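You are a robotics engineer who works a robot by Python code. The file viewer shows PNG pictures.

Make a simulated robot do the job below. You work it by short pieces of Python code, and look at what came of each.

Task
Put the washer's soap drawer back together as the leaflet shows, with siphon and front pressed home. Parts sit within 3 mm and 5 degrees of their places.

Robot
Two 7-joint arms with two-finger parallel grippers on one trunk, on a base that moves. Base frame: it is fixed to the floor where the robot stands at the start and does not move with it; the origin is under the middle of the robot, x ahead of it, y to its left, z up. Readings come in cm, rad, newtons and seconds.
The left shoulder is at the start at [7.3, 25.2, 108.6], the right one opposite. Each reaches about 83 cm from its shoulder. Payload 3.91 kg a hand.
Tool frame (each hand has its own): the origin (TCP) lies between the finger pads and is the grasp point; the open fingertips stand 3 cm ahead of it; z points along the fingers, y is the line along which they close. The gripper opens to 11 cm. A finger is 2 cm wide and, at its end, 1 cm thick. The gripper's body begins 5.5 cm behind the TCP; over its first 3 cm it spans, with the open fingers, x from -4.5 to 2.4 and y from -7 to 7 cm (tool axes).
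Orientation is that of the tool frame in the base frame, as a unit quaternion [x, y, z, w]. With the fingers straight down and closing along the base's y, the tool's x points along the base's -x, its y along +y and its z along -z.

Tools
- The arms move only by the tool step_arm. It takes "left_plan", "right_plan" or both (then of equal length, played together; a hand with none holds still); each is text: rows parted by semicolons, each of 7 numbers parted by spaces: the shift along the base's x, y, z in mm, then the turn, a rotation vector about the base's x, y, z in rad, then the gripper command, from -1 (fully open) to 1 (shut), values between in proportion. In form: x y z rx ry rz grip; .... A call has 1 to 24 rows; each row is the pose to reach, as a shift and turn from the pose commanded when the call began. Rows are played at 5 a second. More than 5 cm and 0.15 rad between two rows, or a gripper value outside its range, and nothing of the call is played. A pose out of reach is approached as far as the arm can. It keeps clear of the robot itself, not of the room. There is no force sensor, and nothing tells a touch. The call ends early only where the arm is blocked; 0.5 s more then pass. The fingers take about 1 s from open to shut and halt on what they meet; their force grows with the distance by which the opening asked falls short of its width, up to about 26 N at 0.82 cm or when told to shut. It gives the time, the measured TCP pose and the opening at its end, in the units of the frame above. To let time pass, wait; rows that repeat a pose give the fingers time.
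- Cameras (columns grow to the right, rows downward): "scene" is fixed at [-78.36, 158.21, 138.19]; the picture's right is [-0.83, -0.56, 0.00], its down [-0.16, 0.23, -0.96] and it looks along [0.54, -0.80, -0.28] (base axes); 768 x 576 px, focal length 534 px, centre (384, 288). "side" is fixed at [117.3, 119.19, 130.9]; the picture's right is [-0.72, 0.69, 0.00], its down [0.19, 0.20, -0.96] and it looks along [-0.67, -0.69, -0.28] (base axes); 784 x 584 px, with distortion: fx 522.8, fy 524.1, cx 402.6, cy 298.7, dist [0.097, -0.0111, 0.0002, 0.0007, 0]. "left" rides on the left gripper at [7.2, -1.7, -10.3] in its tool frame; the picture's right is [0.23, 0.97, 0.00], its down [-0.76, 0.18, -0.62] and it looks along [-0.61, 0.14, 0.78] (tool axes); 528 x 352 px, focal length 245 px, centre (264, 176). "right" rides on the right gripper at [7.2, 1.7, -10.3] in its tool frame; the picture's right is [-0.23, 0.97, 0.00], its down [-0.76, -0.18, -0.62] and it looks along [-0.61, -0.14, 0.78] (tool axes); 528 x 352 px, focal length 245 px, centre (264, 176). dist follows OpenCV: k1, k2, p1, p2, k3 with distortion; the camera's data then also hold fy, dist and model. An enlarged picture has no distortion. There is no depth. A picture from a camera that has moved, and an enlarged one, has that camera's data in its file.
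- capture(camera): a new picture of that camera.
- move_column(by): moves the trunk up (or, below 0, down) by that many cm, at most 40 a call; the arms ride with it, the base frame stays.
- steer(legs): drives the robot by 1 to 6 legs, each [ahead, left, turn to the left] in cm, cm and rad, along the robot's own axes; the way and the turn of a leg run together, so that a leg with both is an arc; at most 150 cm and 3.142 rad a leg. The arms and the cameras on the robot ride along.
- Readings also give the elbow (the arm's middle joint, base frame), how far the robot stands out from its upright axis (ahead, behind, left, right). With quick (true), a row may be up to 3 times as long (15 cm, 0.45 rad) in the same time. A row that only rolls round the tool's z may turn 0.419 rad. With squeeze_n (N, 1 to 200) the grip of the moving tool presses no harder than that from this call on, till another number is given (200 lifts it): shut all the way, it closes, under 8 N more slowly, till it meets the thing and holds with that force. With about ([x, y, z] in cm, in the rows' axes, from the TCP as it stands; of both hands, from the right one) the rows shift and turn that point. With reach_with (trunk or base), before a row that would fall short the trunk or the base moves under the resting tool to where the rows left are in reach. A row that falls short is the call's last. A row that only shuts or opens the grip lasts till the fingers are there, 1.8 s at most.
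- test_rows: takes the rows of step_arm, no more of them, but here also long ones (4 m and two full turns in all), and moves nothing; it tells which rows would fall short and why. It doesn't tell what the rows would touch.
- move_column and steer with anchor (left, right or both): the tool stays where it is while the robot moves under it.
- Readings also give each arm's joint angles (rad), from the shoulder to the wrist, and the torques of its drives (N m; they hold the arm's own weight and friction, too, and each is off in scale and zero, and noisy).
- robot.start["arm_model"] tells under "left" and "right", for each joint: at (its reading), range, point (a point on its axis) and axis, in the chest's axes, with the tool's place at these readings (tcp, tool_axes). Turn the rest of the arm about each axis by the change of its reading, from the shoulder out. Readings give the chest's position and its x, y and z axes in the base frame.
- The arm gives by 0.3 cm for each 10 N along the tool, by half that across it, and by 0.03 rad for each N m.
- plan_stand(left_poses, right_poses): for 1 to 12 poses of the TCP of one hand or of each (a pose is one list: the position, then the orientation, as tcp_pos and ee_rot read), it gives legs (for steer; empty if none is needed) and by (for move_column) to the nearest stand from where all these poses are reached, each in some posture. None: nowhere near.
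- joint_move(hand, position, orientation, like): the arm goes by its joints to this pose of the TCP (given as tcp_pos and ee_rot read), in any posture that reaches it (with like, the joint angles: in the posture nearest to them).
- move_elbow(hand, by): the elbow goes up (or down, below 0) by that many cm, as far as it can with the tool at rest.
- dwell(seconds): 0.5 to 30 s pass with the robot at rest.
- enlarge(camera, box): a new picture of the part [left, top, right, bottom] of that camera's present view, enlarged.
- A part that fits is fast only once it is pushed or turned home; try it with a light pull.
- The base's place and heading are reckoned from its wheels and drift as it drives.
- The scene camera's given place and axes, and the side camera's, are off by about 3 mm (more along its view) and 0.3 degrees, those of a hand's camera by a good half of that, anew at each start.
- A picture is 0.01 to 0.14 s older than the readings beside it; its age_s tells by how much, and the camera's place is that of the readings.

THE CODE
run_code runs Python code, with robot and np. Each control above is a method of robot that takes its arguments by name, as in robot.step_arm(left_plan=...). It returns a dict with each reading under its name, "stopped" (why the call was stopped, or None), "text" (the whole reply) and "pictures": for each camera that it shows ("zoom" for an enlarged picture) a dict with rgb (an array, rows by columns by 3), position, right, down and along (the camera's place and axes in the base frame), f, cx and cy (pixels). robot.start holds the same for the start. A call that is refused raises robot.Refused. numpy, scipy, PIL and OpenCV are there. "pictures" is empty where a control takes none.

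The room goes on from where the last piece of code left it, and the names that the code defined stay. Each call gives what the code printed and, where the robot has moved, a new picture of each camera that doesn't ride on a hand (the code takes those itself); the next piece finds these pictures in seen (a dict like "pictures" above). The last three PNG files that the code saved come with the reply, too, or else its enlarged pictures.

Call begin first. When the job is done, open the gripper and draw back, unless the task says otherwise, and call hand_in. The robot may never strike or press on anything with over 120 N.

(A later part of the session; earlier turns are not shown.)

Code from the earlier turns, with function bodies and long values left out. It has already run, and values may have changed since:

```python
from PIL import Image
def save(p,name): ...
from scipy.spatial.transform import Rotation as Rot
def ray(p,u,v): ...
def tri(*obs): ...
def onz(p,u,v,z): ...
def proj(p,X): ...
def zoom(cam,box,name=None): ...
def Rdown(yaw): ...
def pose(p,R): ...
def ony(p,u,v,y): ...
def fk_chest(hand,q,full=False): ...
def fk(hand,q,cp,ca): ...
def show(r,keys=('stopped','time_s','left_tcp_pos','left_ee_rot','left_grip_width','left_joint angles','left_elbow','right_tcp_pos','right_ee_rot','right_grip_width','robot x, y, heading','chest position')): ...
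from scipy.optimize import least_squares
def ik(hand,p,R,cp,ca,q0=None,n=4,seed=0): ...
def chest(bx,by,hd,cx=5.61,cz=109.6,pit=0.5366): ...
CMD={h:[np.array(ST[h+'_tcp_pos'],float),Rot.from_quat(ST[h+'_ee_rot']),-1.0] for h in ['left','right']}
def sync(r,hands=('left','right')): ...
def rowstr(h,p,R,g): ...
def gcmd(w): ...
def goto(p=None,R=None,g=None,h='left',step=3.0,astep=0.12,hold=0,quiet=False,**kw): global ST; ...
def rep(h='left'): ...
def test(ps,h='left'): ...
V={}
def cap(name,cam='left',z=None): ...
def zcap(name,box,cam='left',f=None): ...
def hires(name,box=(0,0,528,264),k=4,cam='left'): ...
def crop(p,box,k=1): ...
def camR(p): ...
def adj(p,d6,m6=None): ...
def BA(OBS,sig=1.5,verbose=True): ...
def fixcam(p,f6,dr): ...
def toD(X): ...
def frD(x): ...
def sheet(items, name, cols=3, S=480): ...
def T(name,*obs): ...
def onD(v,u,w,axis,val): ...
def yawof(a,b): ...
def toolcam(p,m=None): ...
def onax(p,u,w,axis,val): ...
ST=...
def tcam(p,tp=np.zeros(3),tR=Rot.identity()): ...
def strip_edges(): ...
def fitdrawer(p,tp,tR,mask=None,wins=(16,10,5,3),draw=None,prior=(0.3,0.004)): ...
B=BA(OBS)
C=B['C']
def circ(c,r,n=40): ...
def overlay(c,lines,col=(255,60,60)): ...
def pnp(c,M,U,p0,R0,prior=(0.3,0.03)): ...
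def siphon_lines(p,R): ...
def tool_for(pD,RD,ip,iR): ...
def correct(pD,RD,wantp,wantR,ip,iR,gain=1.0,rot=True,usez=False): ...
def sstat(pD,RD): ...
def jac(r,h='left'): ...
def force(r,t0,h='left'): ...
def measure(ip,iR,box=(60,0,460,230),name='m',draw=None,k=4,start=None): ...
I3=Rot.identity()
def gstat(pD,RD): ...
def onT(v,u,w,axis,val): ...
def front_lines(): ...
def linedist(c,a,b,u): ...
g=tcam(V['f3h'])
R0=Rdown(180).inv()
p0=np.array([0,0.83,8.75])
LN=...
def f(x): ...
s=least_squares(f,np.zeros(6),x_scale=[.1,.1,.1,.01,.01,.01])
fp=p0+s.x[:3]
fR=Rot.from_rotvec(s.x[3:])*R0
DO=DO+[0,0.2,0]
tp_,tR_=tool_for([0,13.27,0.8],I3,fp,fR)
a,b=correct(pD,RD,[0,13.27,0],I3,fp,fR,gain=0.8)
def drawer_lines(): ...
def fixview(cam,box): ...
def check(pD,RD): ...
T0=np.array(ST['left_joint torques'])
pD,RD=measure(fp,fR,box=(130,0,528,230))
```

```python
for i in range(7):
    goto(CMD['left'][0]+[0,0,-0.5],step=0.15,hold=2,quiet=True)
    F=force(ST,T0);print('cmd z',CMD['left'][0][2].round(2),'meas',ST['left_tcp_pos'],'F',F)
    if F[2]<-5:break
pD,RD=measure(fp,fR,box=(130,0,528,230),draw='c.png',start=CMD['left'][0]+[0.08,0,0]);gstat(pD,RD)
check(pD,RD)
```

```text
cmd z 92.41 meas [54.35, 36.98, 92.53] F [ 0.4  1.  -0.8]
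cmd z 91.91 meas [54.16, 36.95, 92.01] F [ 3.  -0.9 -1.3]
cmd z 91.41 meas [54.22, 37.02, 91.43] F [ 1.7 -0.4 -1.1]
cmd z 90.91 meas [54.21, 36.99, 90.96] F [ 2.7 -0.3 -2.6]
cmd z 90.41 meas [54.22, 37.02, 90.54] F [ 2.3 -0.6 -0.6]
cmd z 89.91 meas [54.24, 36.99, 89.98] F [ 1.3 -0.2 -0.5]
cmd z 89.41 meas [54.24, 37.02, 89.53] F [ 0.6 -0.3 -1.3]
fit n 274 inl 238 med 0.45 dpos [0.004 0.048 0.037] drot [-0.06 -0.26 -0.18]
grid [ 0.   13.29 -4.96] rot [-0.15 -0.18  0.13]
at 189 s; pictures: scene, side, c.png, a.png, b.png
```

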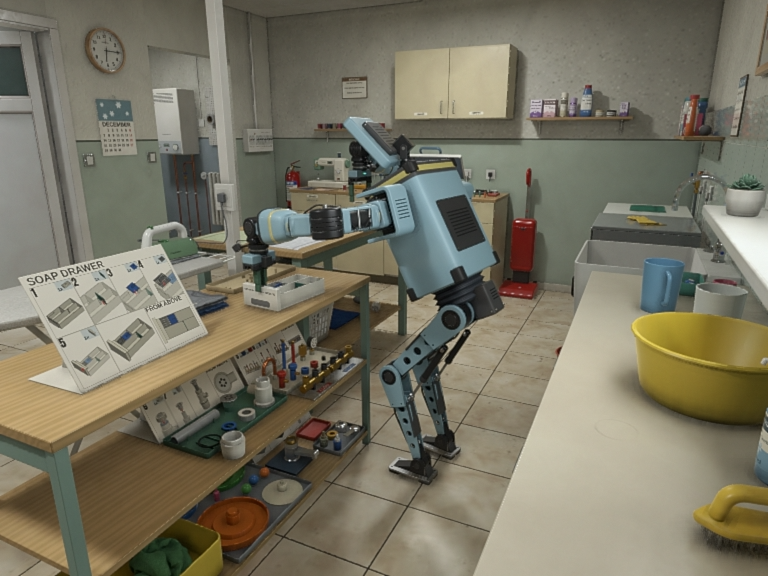

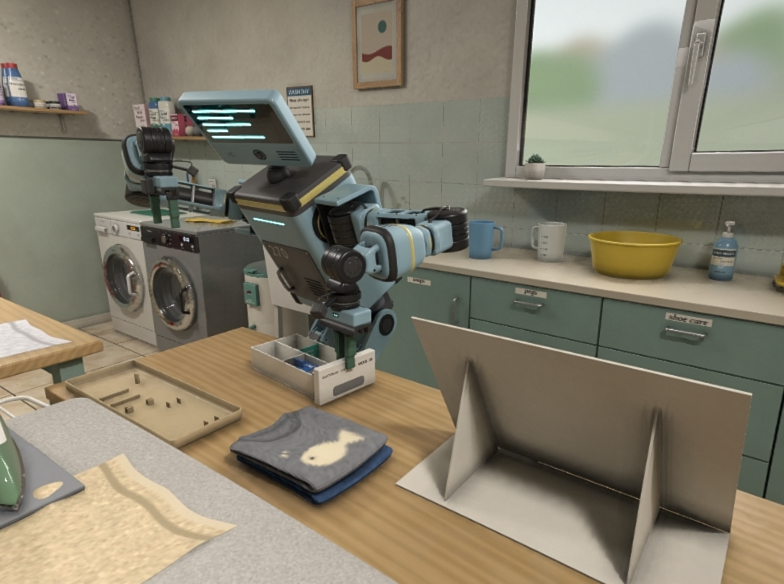

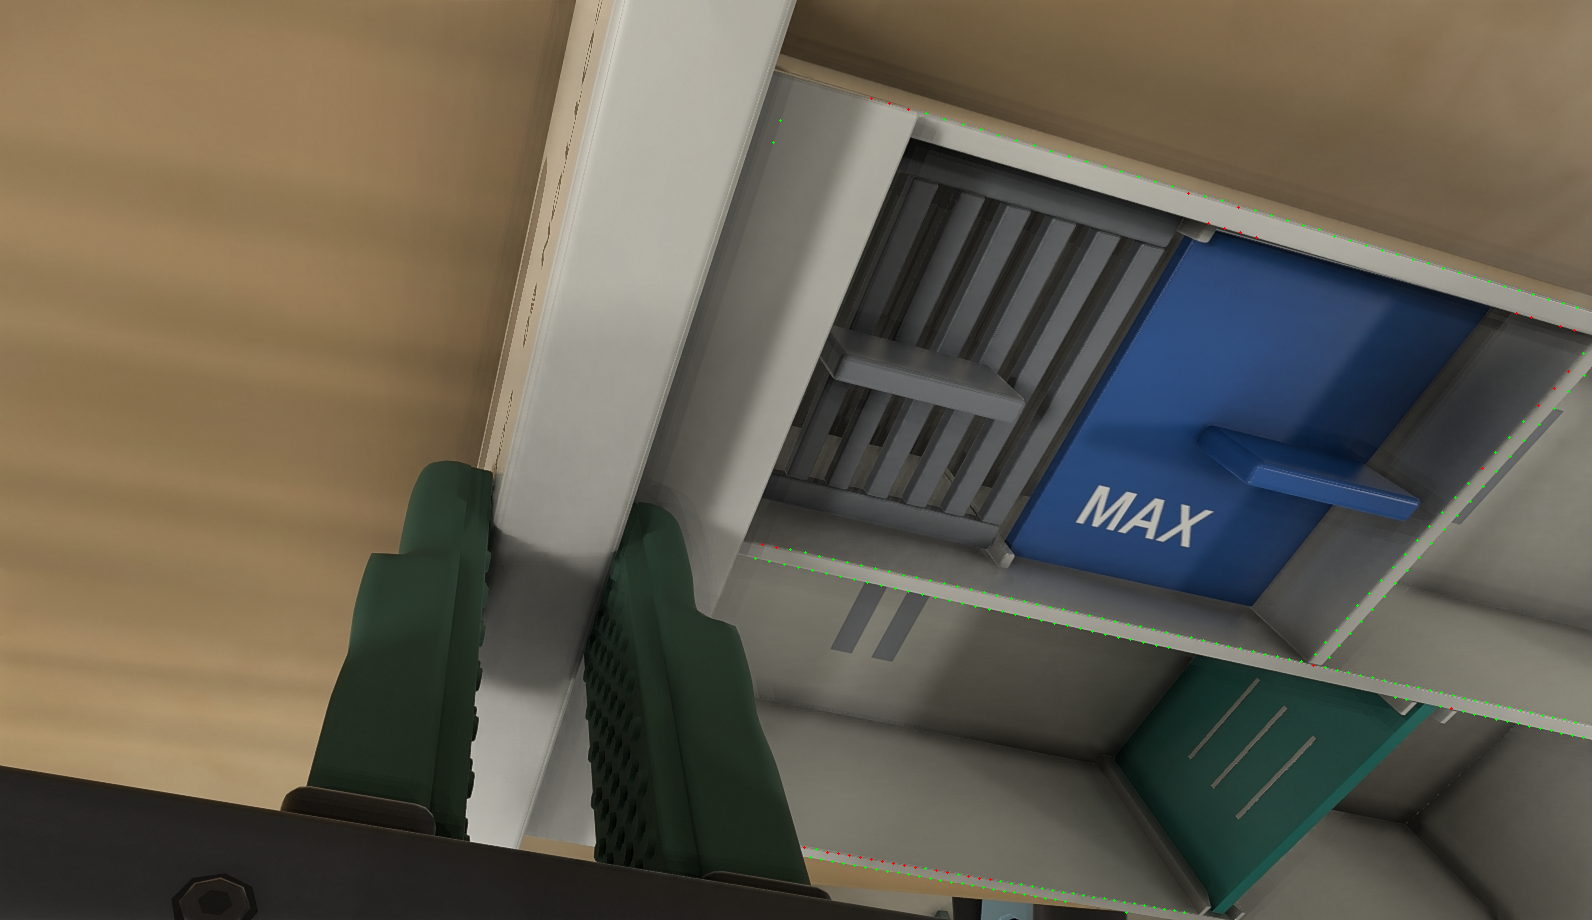

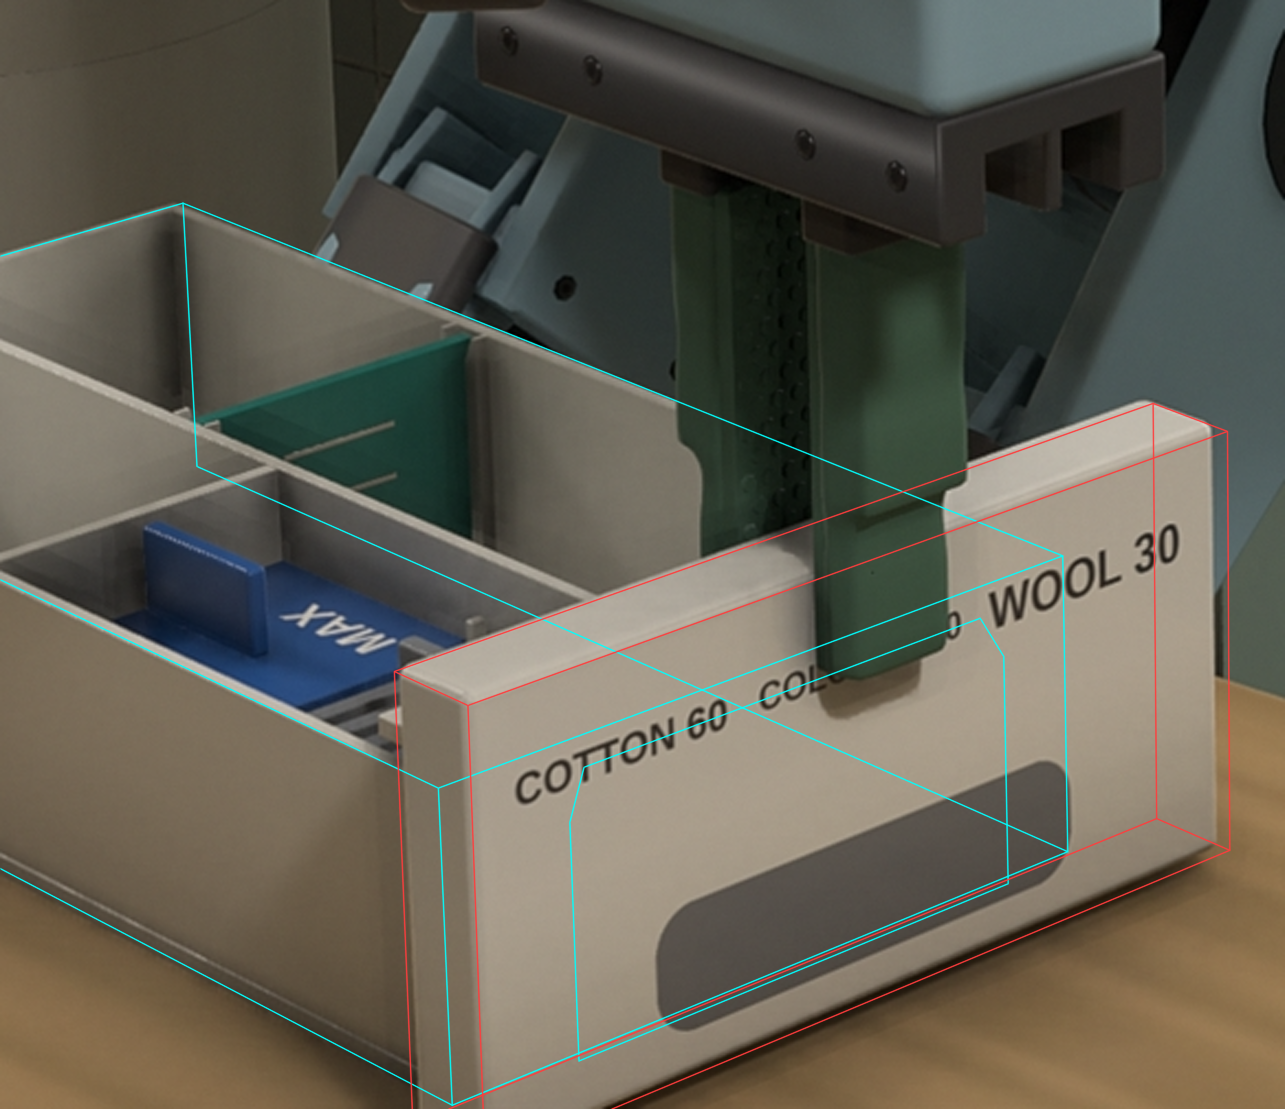

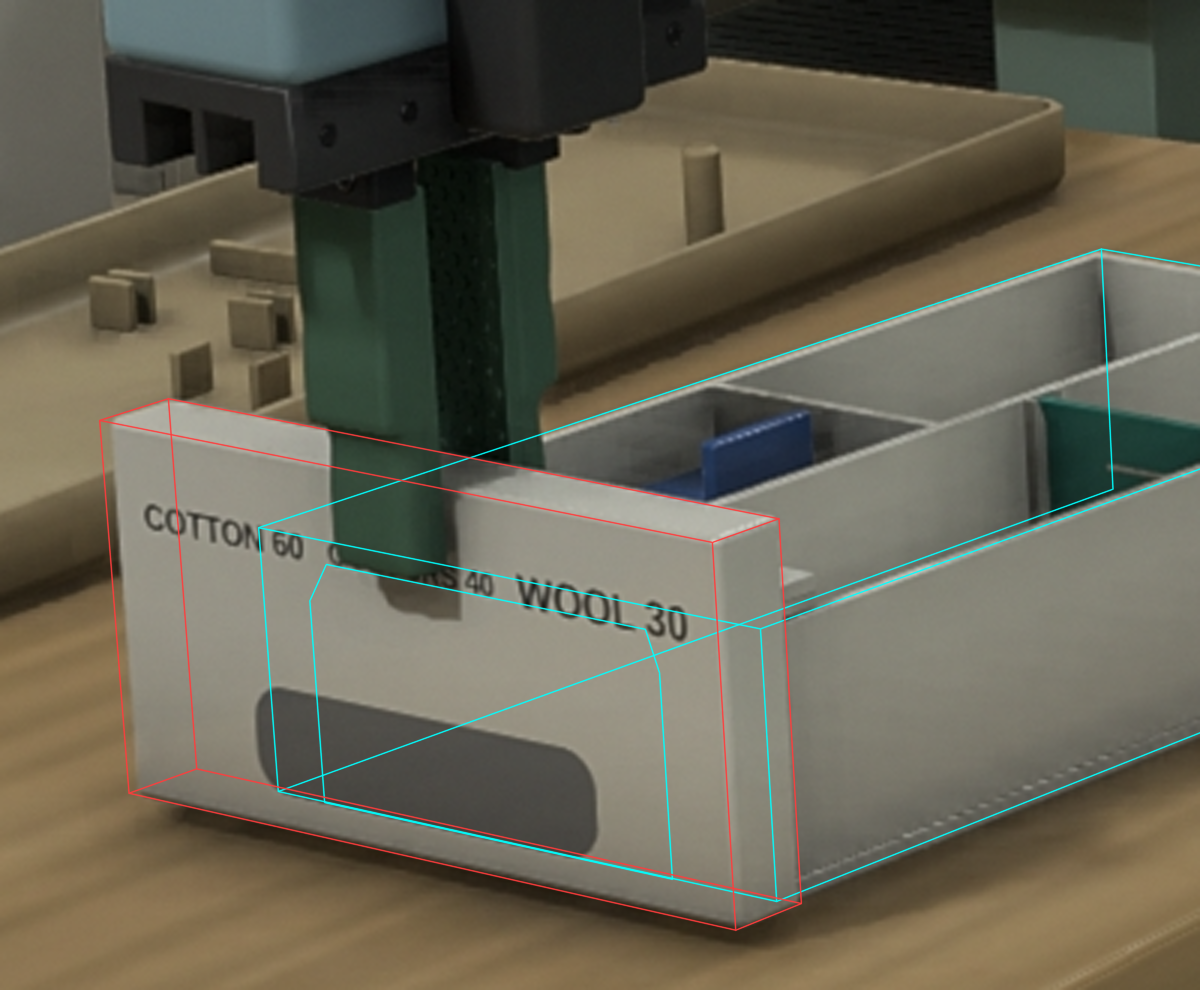

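```python
for i in range(11):
    goto(CMD['left'][0]+[0,0,-0.15],step=0.08,hold=2,quiet=True)
    F=force(ST,T0);print('cmd z',CMD['left'][0][2].round(2),'meas',ST['left_tcp_pos'],'F',F)
    if F[2]<-23 or ST['stopped']:break
s0=CMD['left'][0]+[0.08,0,0];s0[2]=ST['left_tcp_pos'][2]
pD,RD=measure(fp,fR,box=(130,0,528,230),start=s0);gstat(pD,RD)
save(overlay(tcam(V['m']),[fR.apply(l)+fp for l in front_lines()[6:8]]),'c.png')
za=zcap('sza',[245,325,380,425],cam='side',f='a.png');ca=zcap('cza',[220,240,348,336],cam='scene',f='b.png')
```

```text
cmd z 89.26 meas [54.28, 37.03, 89.37] F [ 1.8 -0.4 -0.8]
cmd z 89.11 meas [54.19, 37.1, 89.03] F [ 2.  -0.1 -0.8]
cmd z 88.96 meas [54.19, 37.1, 89.03] F [ 0.5 -0.6 -2.5]
cmd z 88.81 meas [54.19, 37.09, 89.03] F [ 1.2 -2.7 -6.9]
cmd z 88.66 meas [54.19, 37.09, 89.03] F [ 1.5 -1.5 -9.5]
cmd z 88.51 meas [54.19, 37.09, 89.03] F [  1.3  -1.3 -11.3]
cmd z 88.36 meas [54.2, 37.08, 89.03] F [  2.2  -3.  -15.2]
cmd z 88.21 meas [54.2, 37.08, 89.03] F [  2.6  -1.2 -18.1]
cmd z 88.06 meas [54.19, 37.07, 89.02] F [  0.6  -2.5 -21.9]
cmd z 87.91 meas [54.19, 37.06, 89.02] F [  0.6  -2.8 -23.7]
fit n 254 inl 212 med 0.44 dpos [-0.     0.068  0.044] drot [ 0.05 -0.44 -0.11]
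grid [ 0.03 13.32 -5.35] rot [-0.05 -0.37  0.2 ]
at 198 s; pictures: scene, side, c.png, a.png, b.png
```

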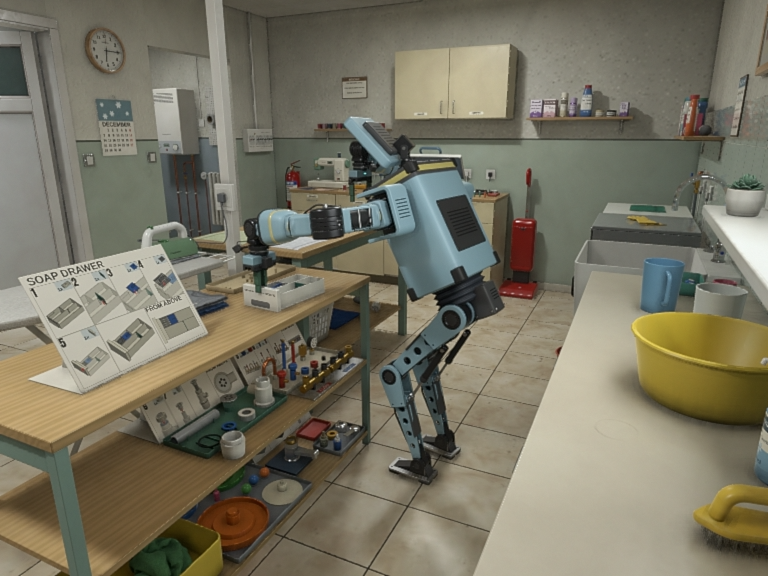

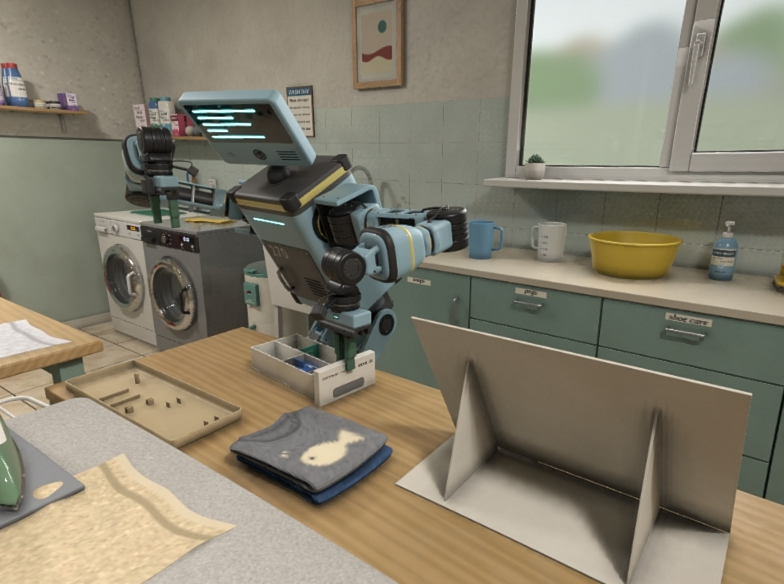

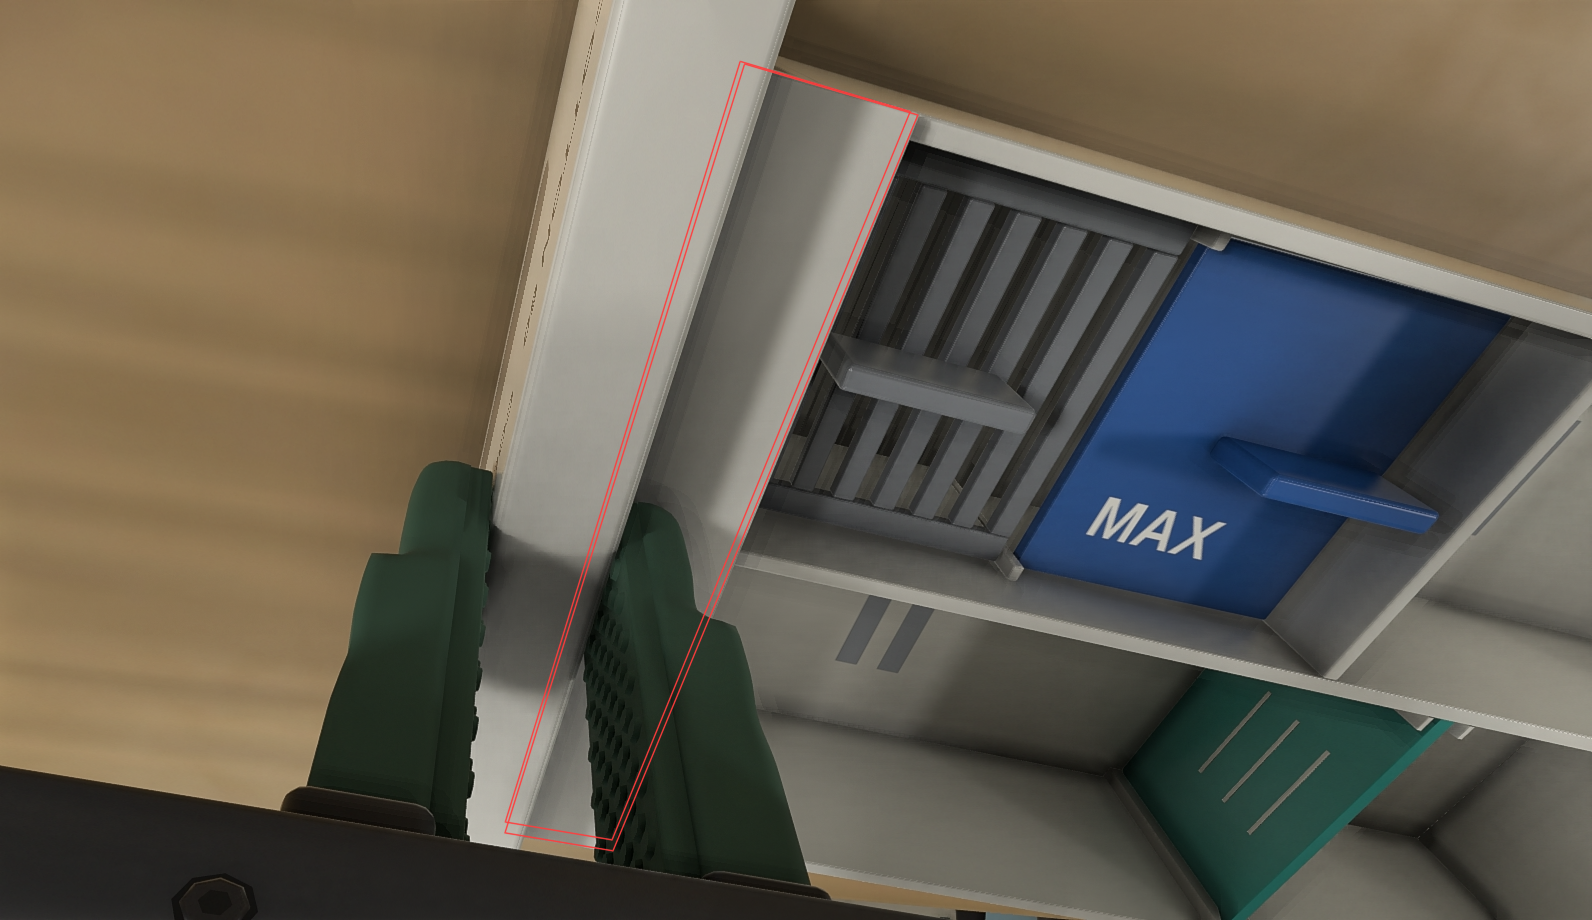

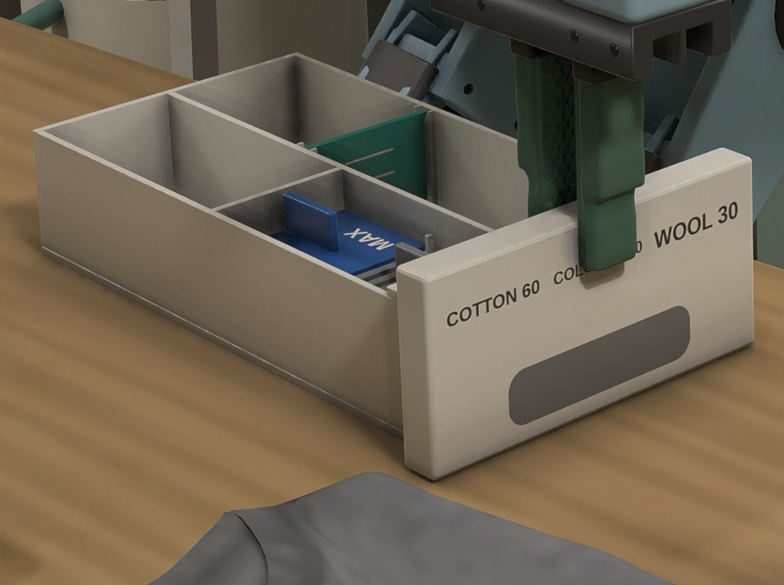

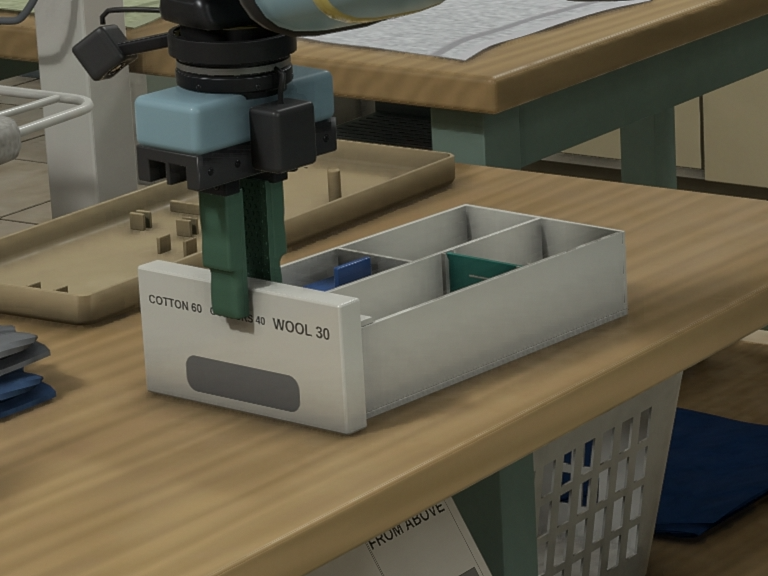

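```python
a=CMD['left'][0].copy();a[2]=89.05
goto(a,step=0.2,hold=2,quiet=True);print(force(ST,T0))
za=zcap('sza',[245,325,380,425],cam='side');ca=zcap('cza',[220,240,348,336],cam='scene')
goto(a+[0,0,0.45],step=0.1,hold=2);print(force(ST,T0))
pD,RD=measure(fp,fR,box=(130,0,528,230),start=s0);gstat(pD,RD)
zb=zcap('szb',[245,325,380,425],cam='side');cb=zcap('czb',[220,240,348,336],cam='scene')
Image.fromarray(np.hstack([za['rgb'],zb['rgb']])).save('a.png');Image.fromarray(np.hstack([ca['rgb'],cb['rgb']])).save('b.png')
```

```text
[ 1.2 -0.1 -1.3]
left t 201.6 pos [54.32, 37.19, 89.46] err [ 0.04  0.16 -0.04] roterr deg [ 0.67 -0.05 -0.05] w 1.68 q [ 1.76  1.78 -1.37  1.9  -1.56  1.43  0.18] elb [23.53, 37.6, 112.29] chest [25.22, -20.47, 111.6]
[ 0.3 -0.5  3.3]
fit n 249 inl 218 med 0.52 dpos [-0.004  0.079  0.061] drot [-0.24 -0.54 -0.15]
grid [ 0.04 13.29 -5.33] rot [-0.34 -0.45  0.16]
at 202 s; pictures: scene, side, a.png, b.png
```

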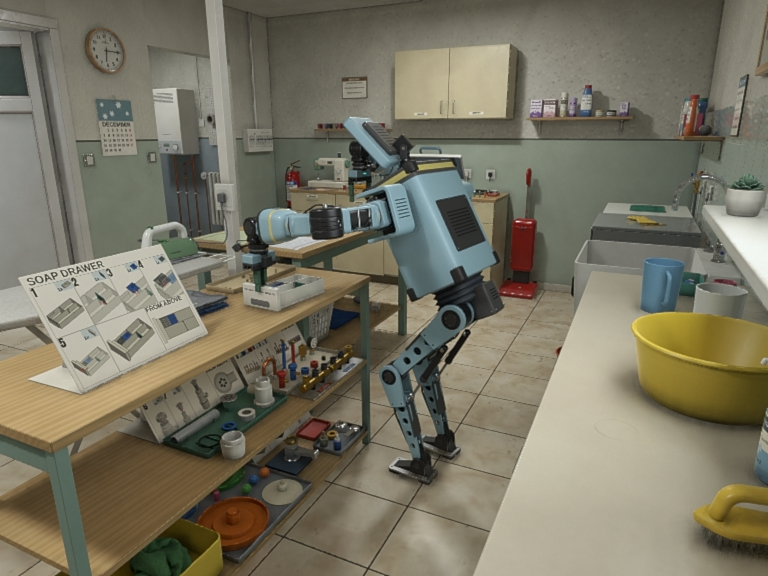

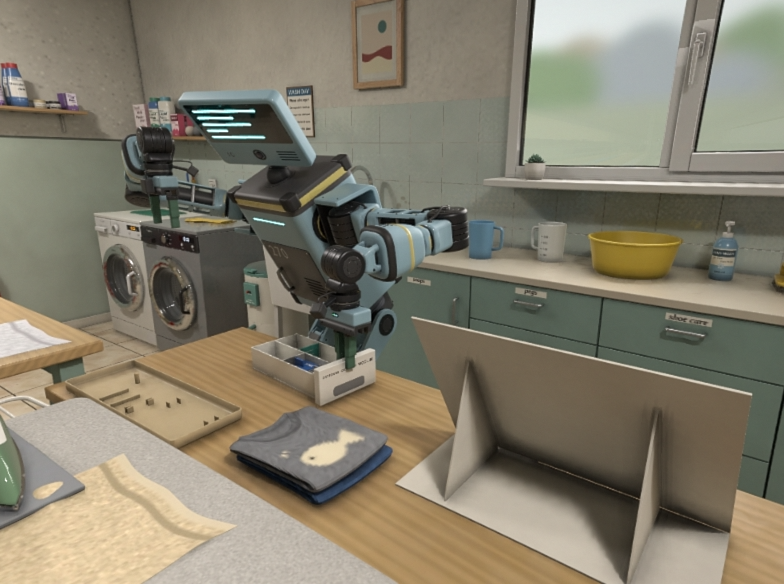

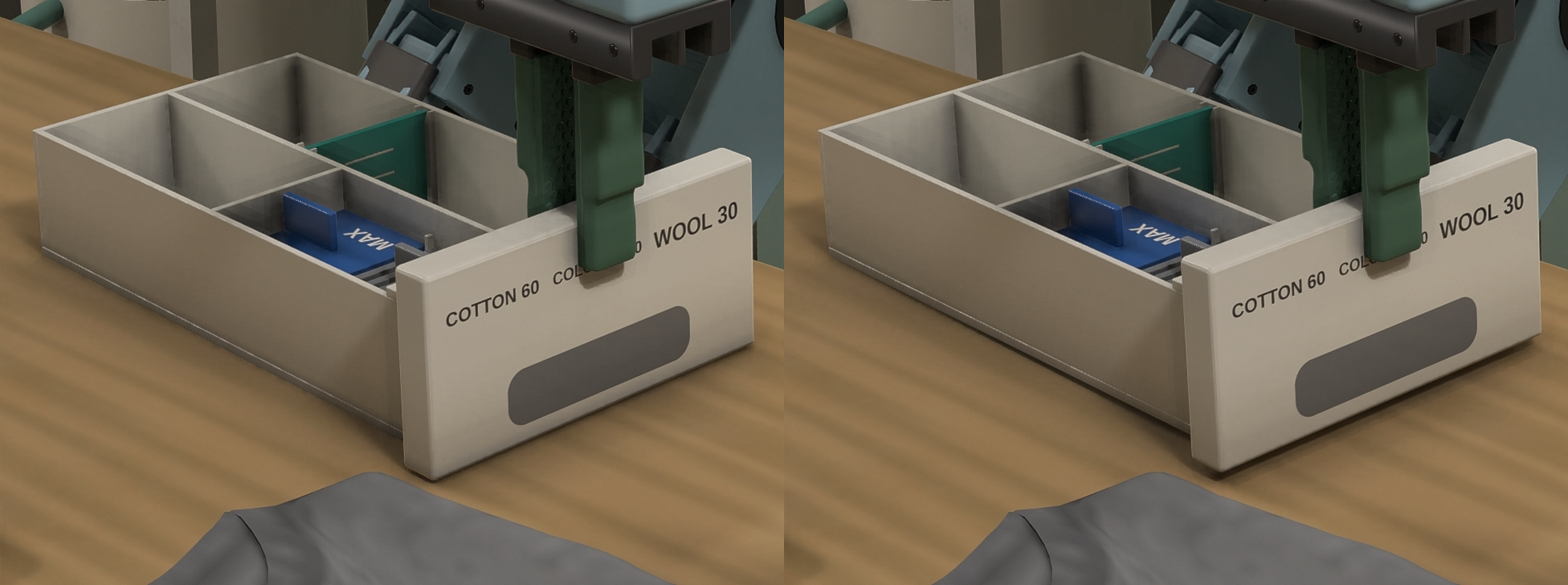

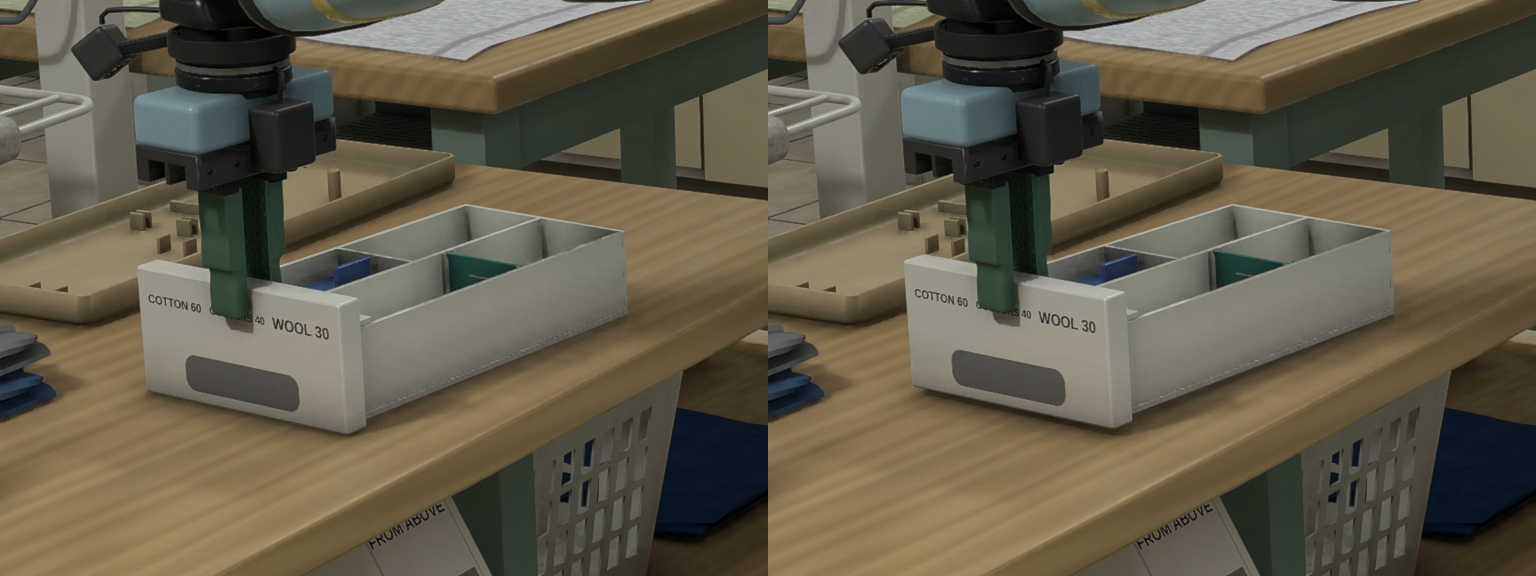

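```python
goto(a+[0,0,-0.08],step=0.1,hold=2)
goto(g=gcmd(3.4),hold=4)
goto(CMD['left'][0]+[0,0,9],step=1.0)
goto([57.5,24,99],Rdown(182),g=-1,hold=4)
p=hires('e1',(90,0,470,200),4);tp,tR=fitdrawer(p,*CMD['left'][:2]);C['e1']=tcam(p,tp,tR);save(p,'a.png')
goto([55,17,99],Rdown(92),hold=3)
p=hires('e2',(130,0,450,220),4);tp,tR=fitdrawer(p,*CMD['left'][:2]);C['e2']=tcam(p,tp,tR);save(p,'b.png')
```

```text
left t 203.3 pos [54.27, 36.94, 89.15] err [-0.01 -0.09  0.18] roterr deg [-0.01 -0.3   0.06] w 1.68 q [ 1.75  1.78 -1.38  1.9  -1.55  1.41  0.17] elb [23.53, 37.6, 112.29] chest [25.18, -20.51, 111.6]
left t 204.7 pos [54.38, 37.04, 88.98] err [0.1  0.01 0.01] roterr deg [-0.01 -0.3  -0.05] w 3.33 q [ 1.75  1.78 -1.38  1.9  -1.55  1.41  0.18] elb [23.53, 37.6, 112.29] chest [25.21, -20.49, 111.6]
left t 207.0 pos [54.38, 37.0, 97.94] err [ 0.1  -0.03 -0.03] roterr deg [-0.01 -0.3  -0.05] w 3.33 q [ 1.8   1.78 -1.13  1.88 -1.46  1.7   0.17] elb [23.51, 37.86, 112.51] chest [25.4, -20.53, 110.98]
left t 208.9 pos [57.61, 24.06, 99.28] err [0.11 0.06 0.28] roterr deg [ 0.12 -0.11  0.06] w 10.96 q [ 1.79  1.54 -1.    2.11 -1.44  1.81  0.62] elb [30.59, 38.15, 110.54] chest [25.39, -20.53, 110.98]
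fit n 615 inl 593 med 0.32 dpos [ 0.076 -0.06   0.197] drot [ 0.05 -0.01 -0.32]
left t 212.4 pos [54.88, 16.95, 99.01] err [-0.12 -0.05  0.01] roterr deg [-0.4  -0.09  0.03] w 10.96 q [ 1.74  1.46 -0.93  2.31 -1.39  1.81 -0.68] elb [33.07, 37.57, 109.97] chest [25.36, -20.4, 111.39]
fit n 602 inl 560 med 0.44 dpos [-0.005 -0.061 -0.084] drot [-0.17  0.06 -0.28]
at 212 s; pictures: scene, side, a.png, b.png
```

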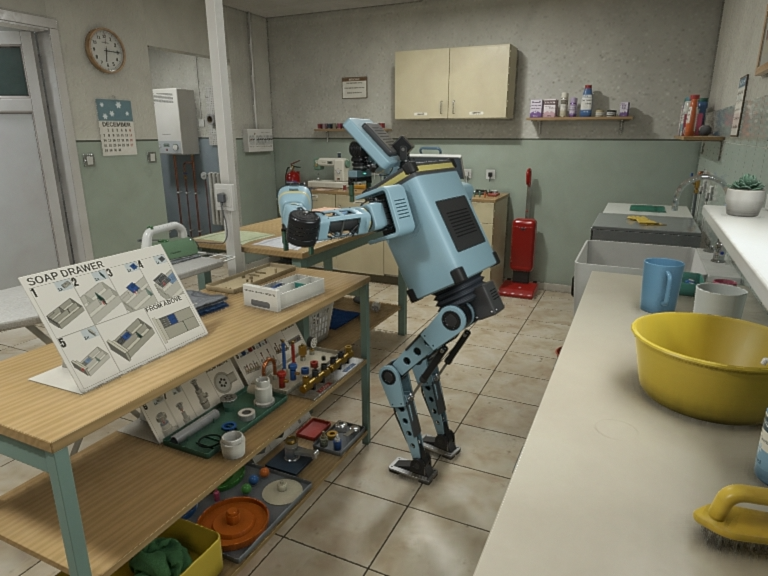

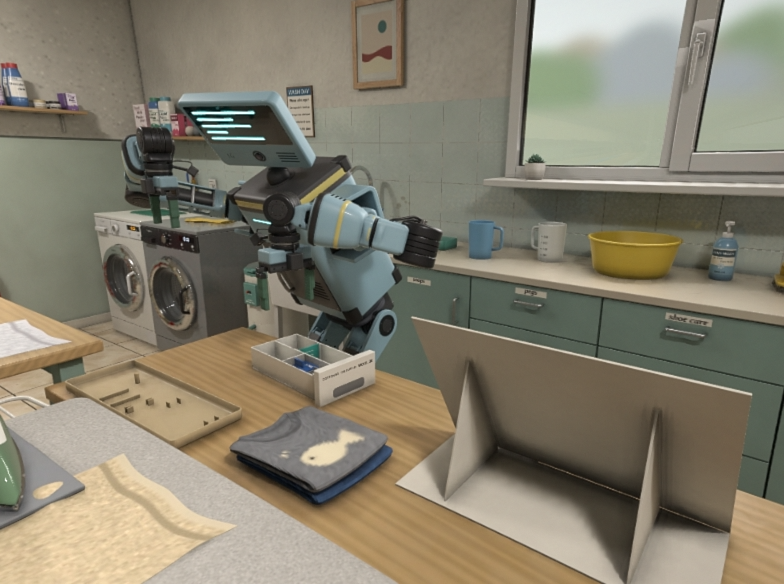

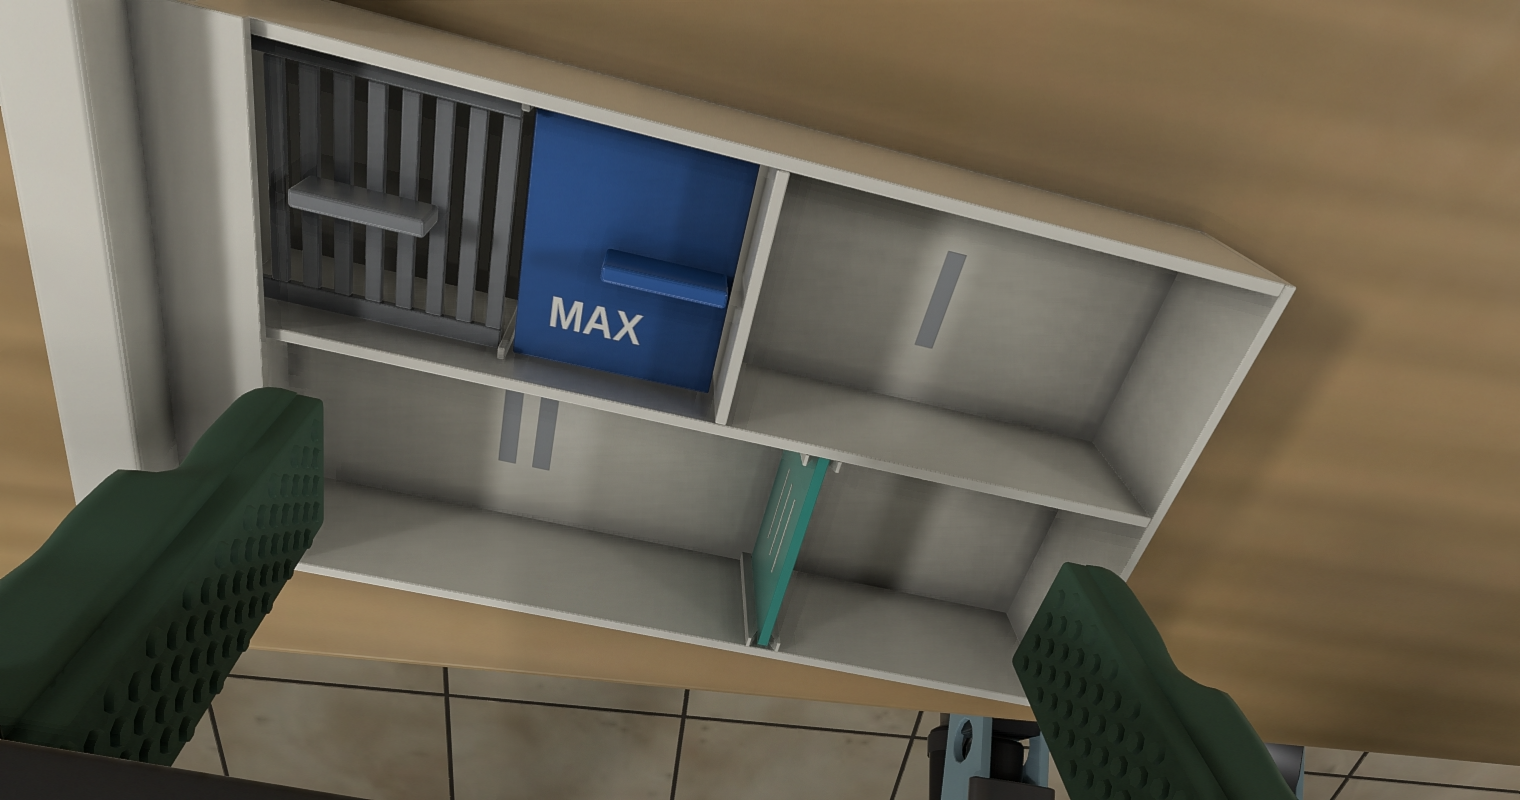

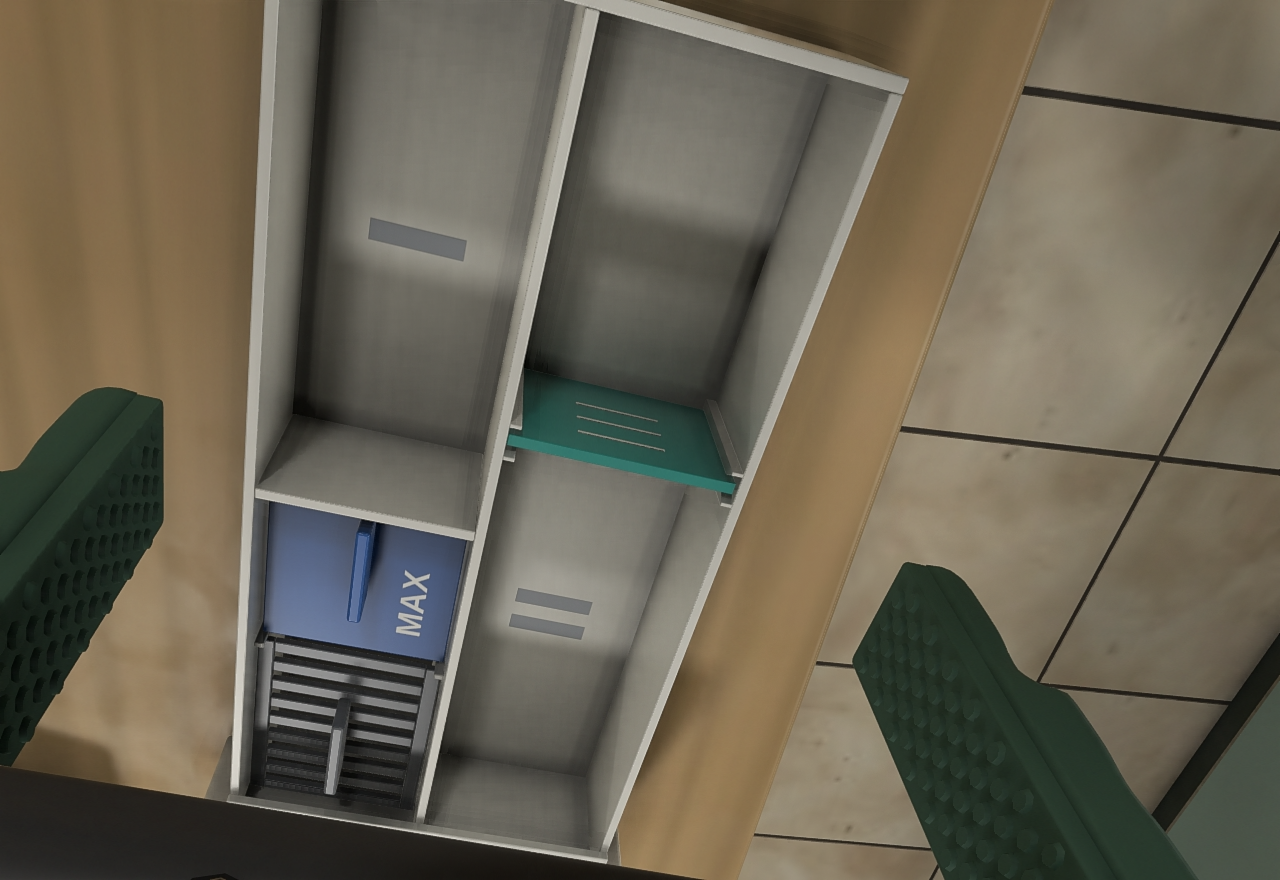

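```python
T('siphon tab front',('e1',602,272),('e2',354,621));T('siphon tab back',('e1',724,300),('e2',364,534))
T('grid tab front',('e1',290,200),('e2',331,793));T('grid tab back',('e1',423,228),('e2',340,731))
T('siphon corner',('e1',514,351),('e2',443,661))
T('divider top',('e1',763,645),('e2',733,488))
print('divider bottom edge',onD('e2',560,378,1,-3.13),onD('e2',680,405,1,-3.13),'top',onD('e2',620,456,1,-3.13))
print('lip edge',onD('e1',251,19,2,0.32),onD('e1',263,385,2,0.32))
goto([56,8,110],Rdown(40),hold=2)
z=zcap('sz',[235,320,385,430],cam='side',f='a.png')
```

```text
siphon tab front [ 3.22  3.39 -0.15] [0.01, 0.01]
siphon tab back [ 3.26  0.47 -0.1 ] [0.0, 0.0]
grid tab front [ 3.22 10.42 -0.13] [0.01, 0.01]
grid tab back [ 3.25  7.51 -0.03] [0.06, 0.06]
siphon corner [ 0.39  5.36 -1.68] [0.0, 0.0]
divider top [-6.1  -3.02 -0.08] [0.02, 0.02]
divider bottom edge [-1.47 -3.13 -5.12] [-5.2  -3.13 -5.11] top [-2.98 -3.13 -0.34]
lip edge [ 6.52 10.93  0.32] [-1.06 11.06  0.32]
left t 214.8 pos [55.88, 7.87, 109.93] err [-0.12 -0.13 -0.07] roterr deg [-0.04  0.11  0.13] w 10.96 q [ 2.24  1.09 -1.12  2.21 -1.12  1.99 -1.2 ] elb [44.35, 33.02, 115.13] chest [25.26, -20.43, 112.12]
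at 215 s; pictures: scene, side, a.png
```

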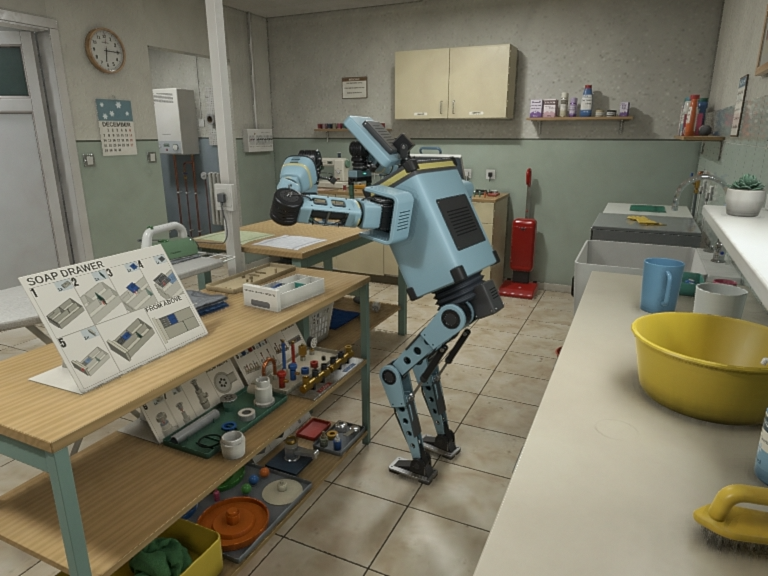

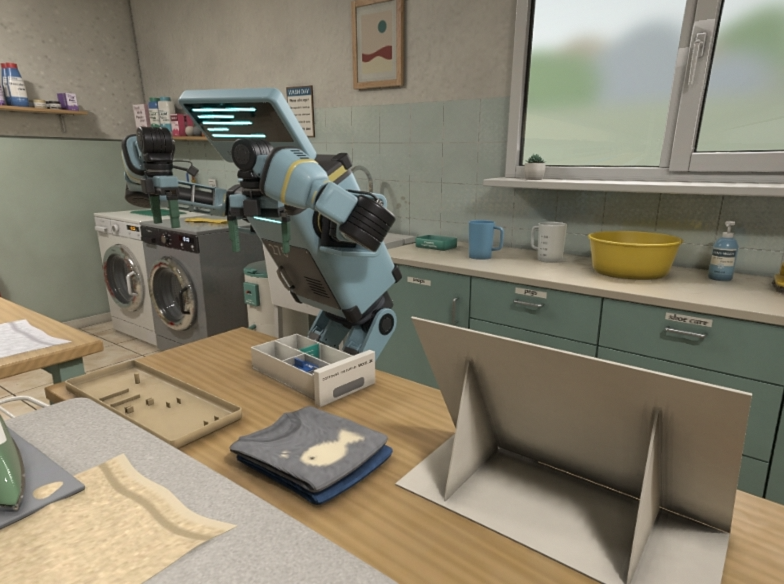

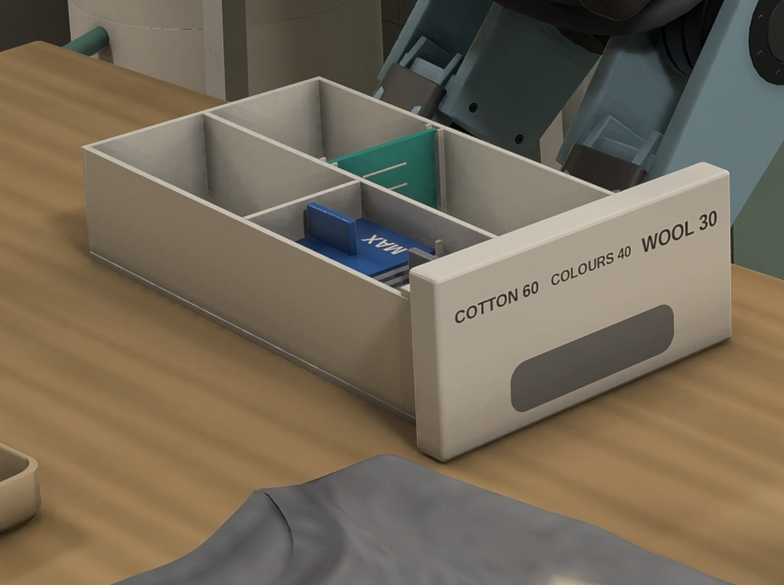

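Request:
hand_in()

```text
Handed in.
```

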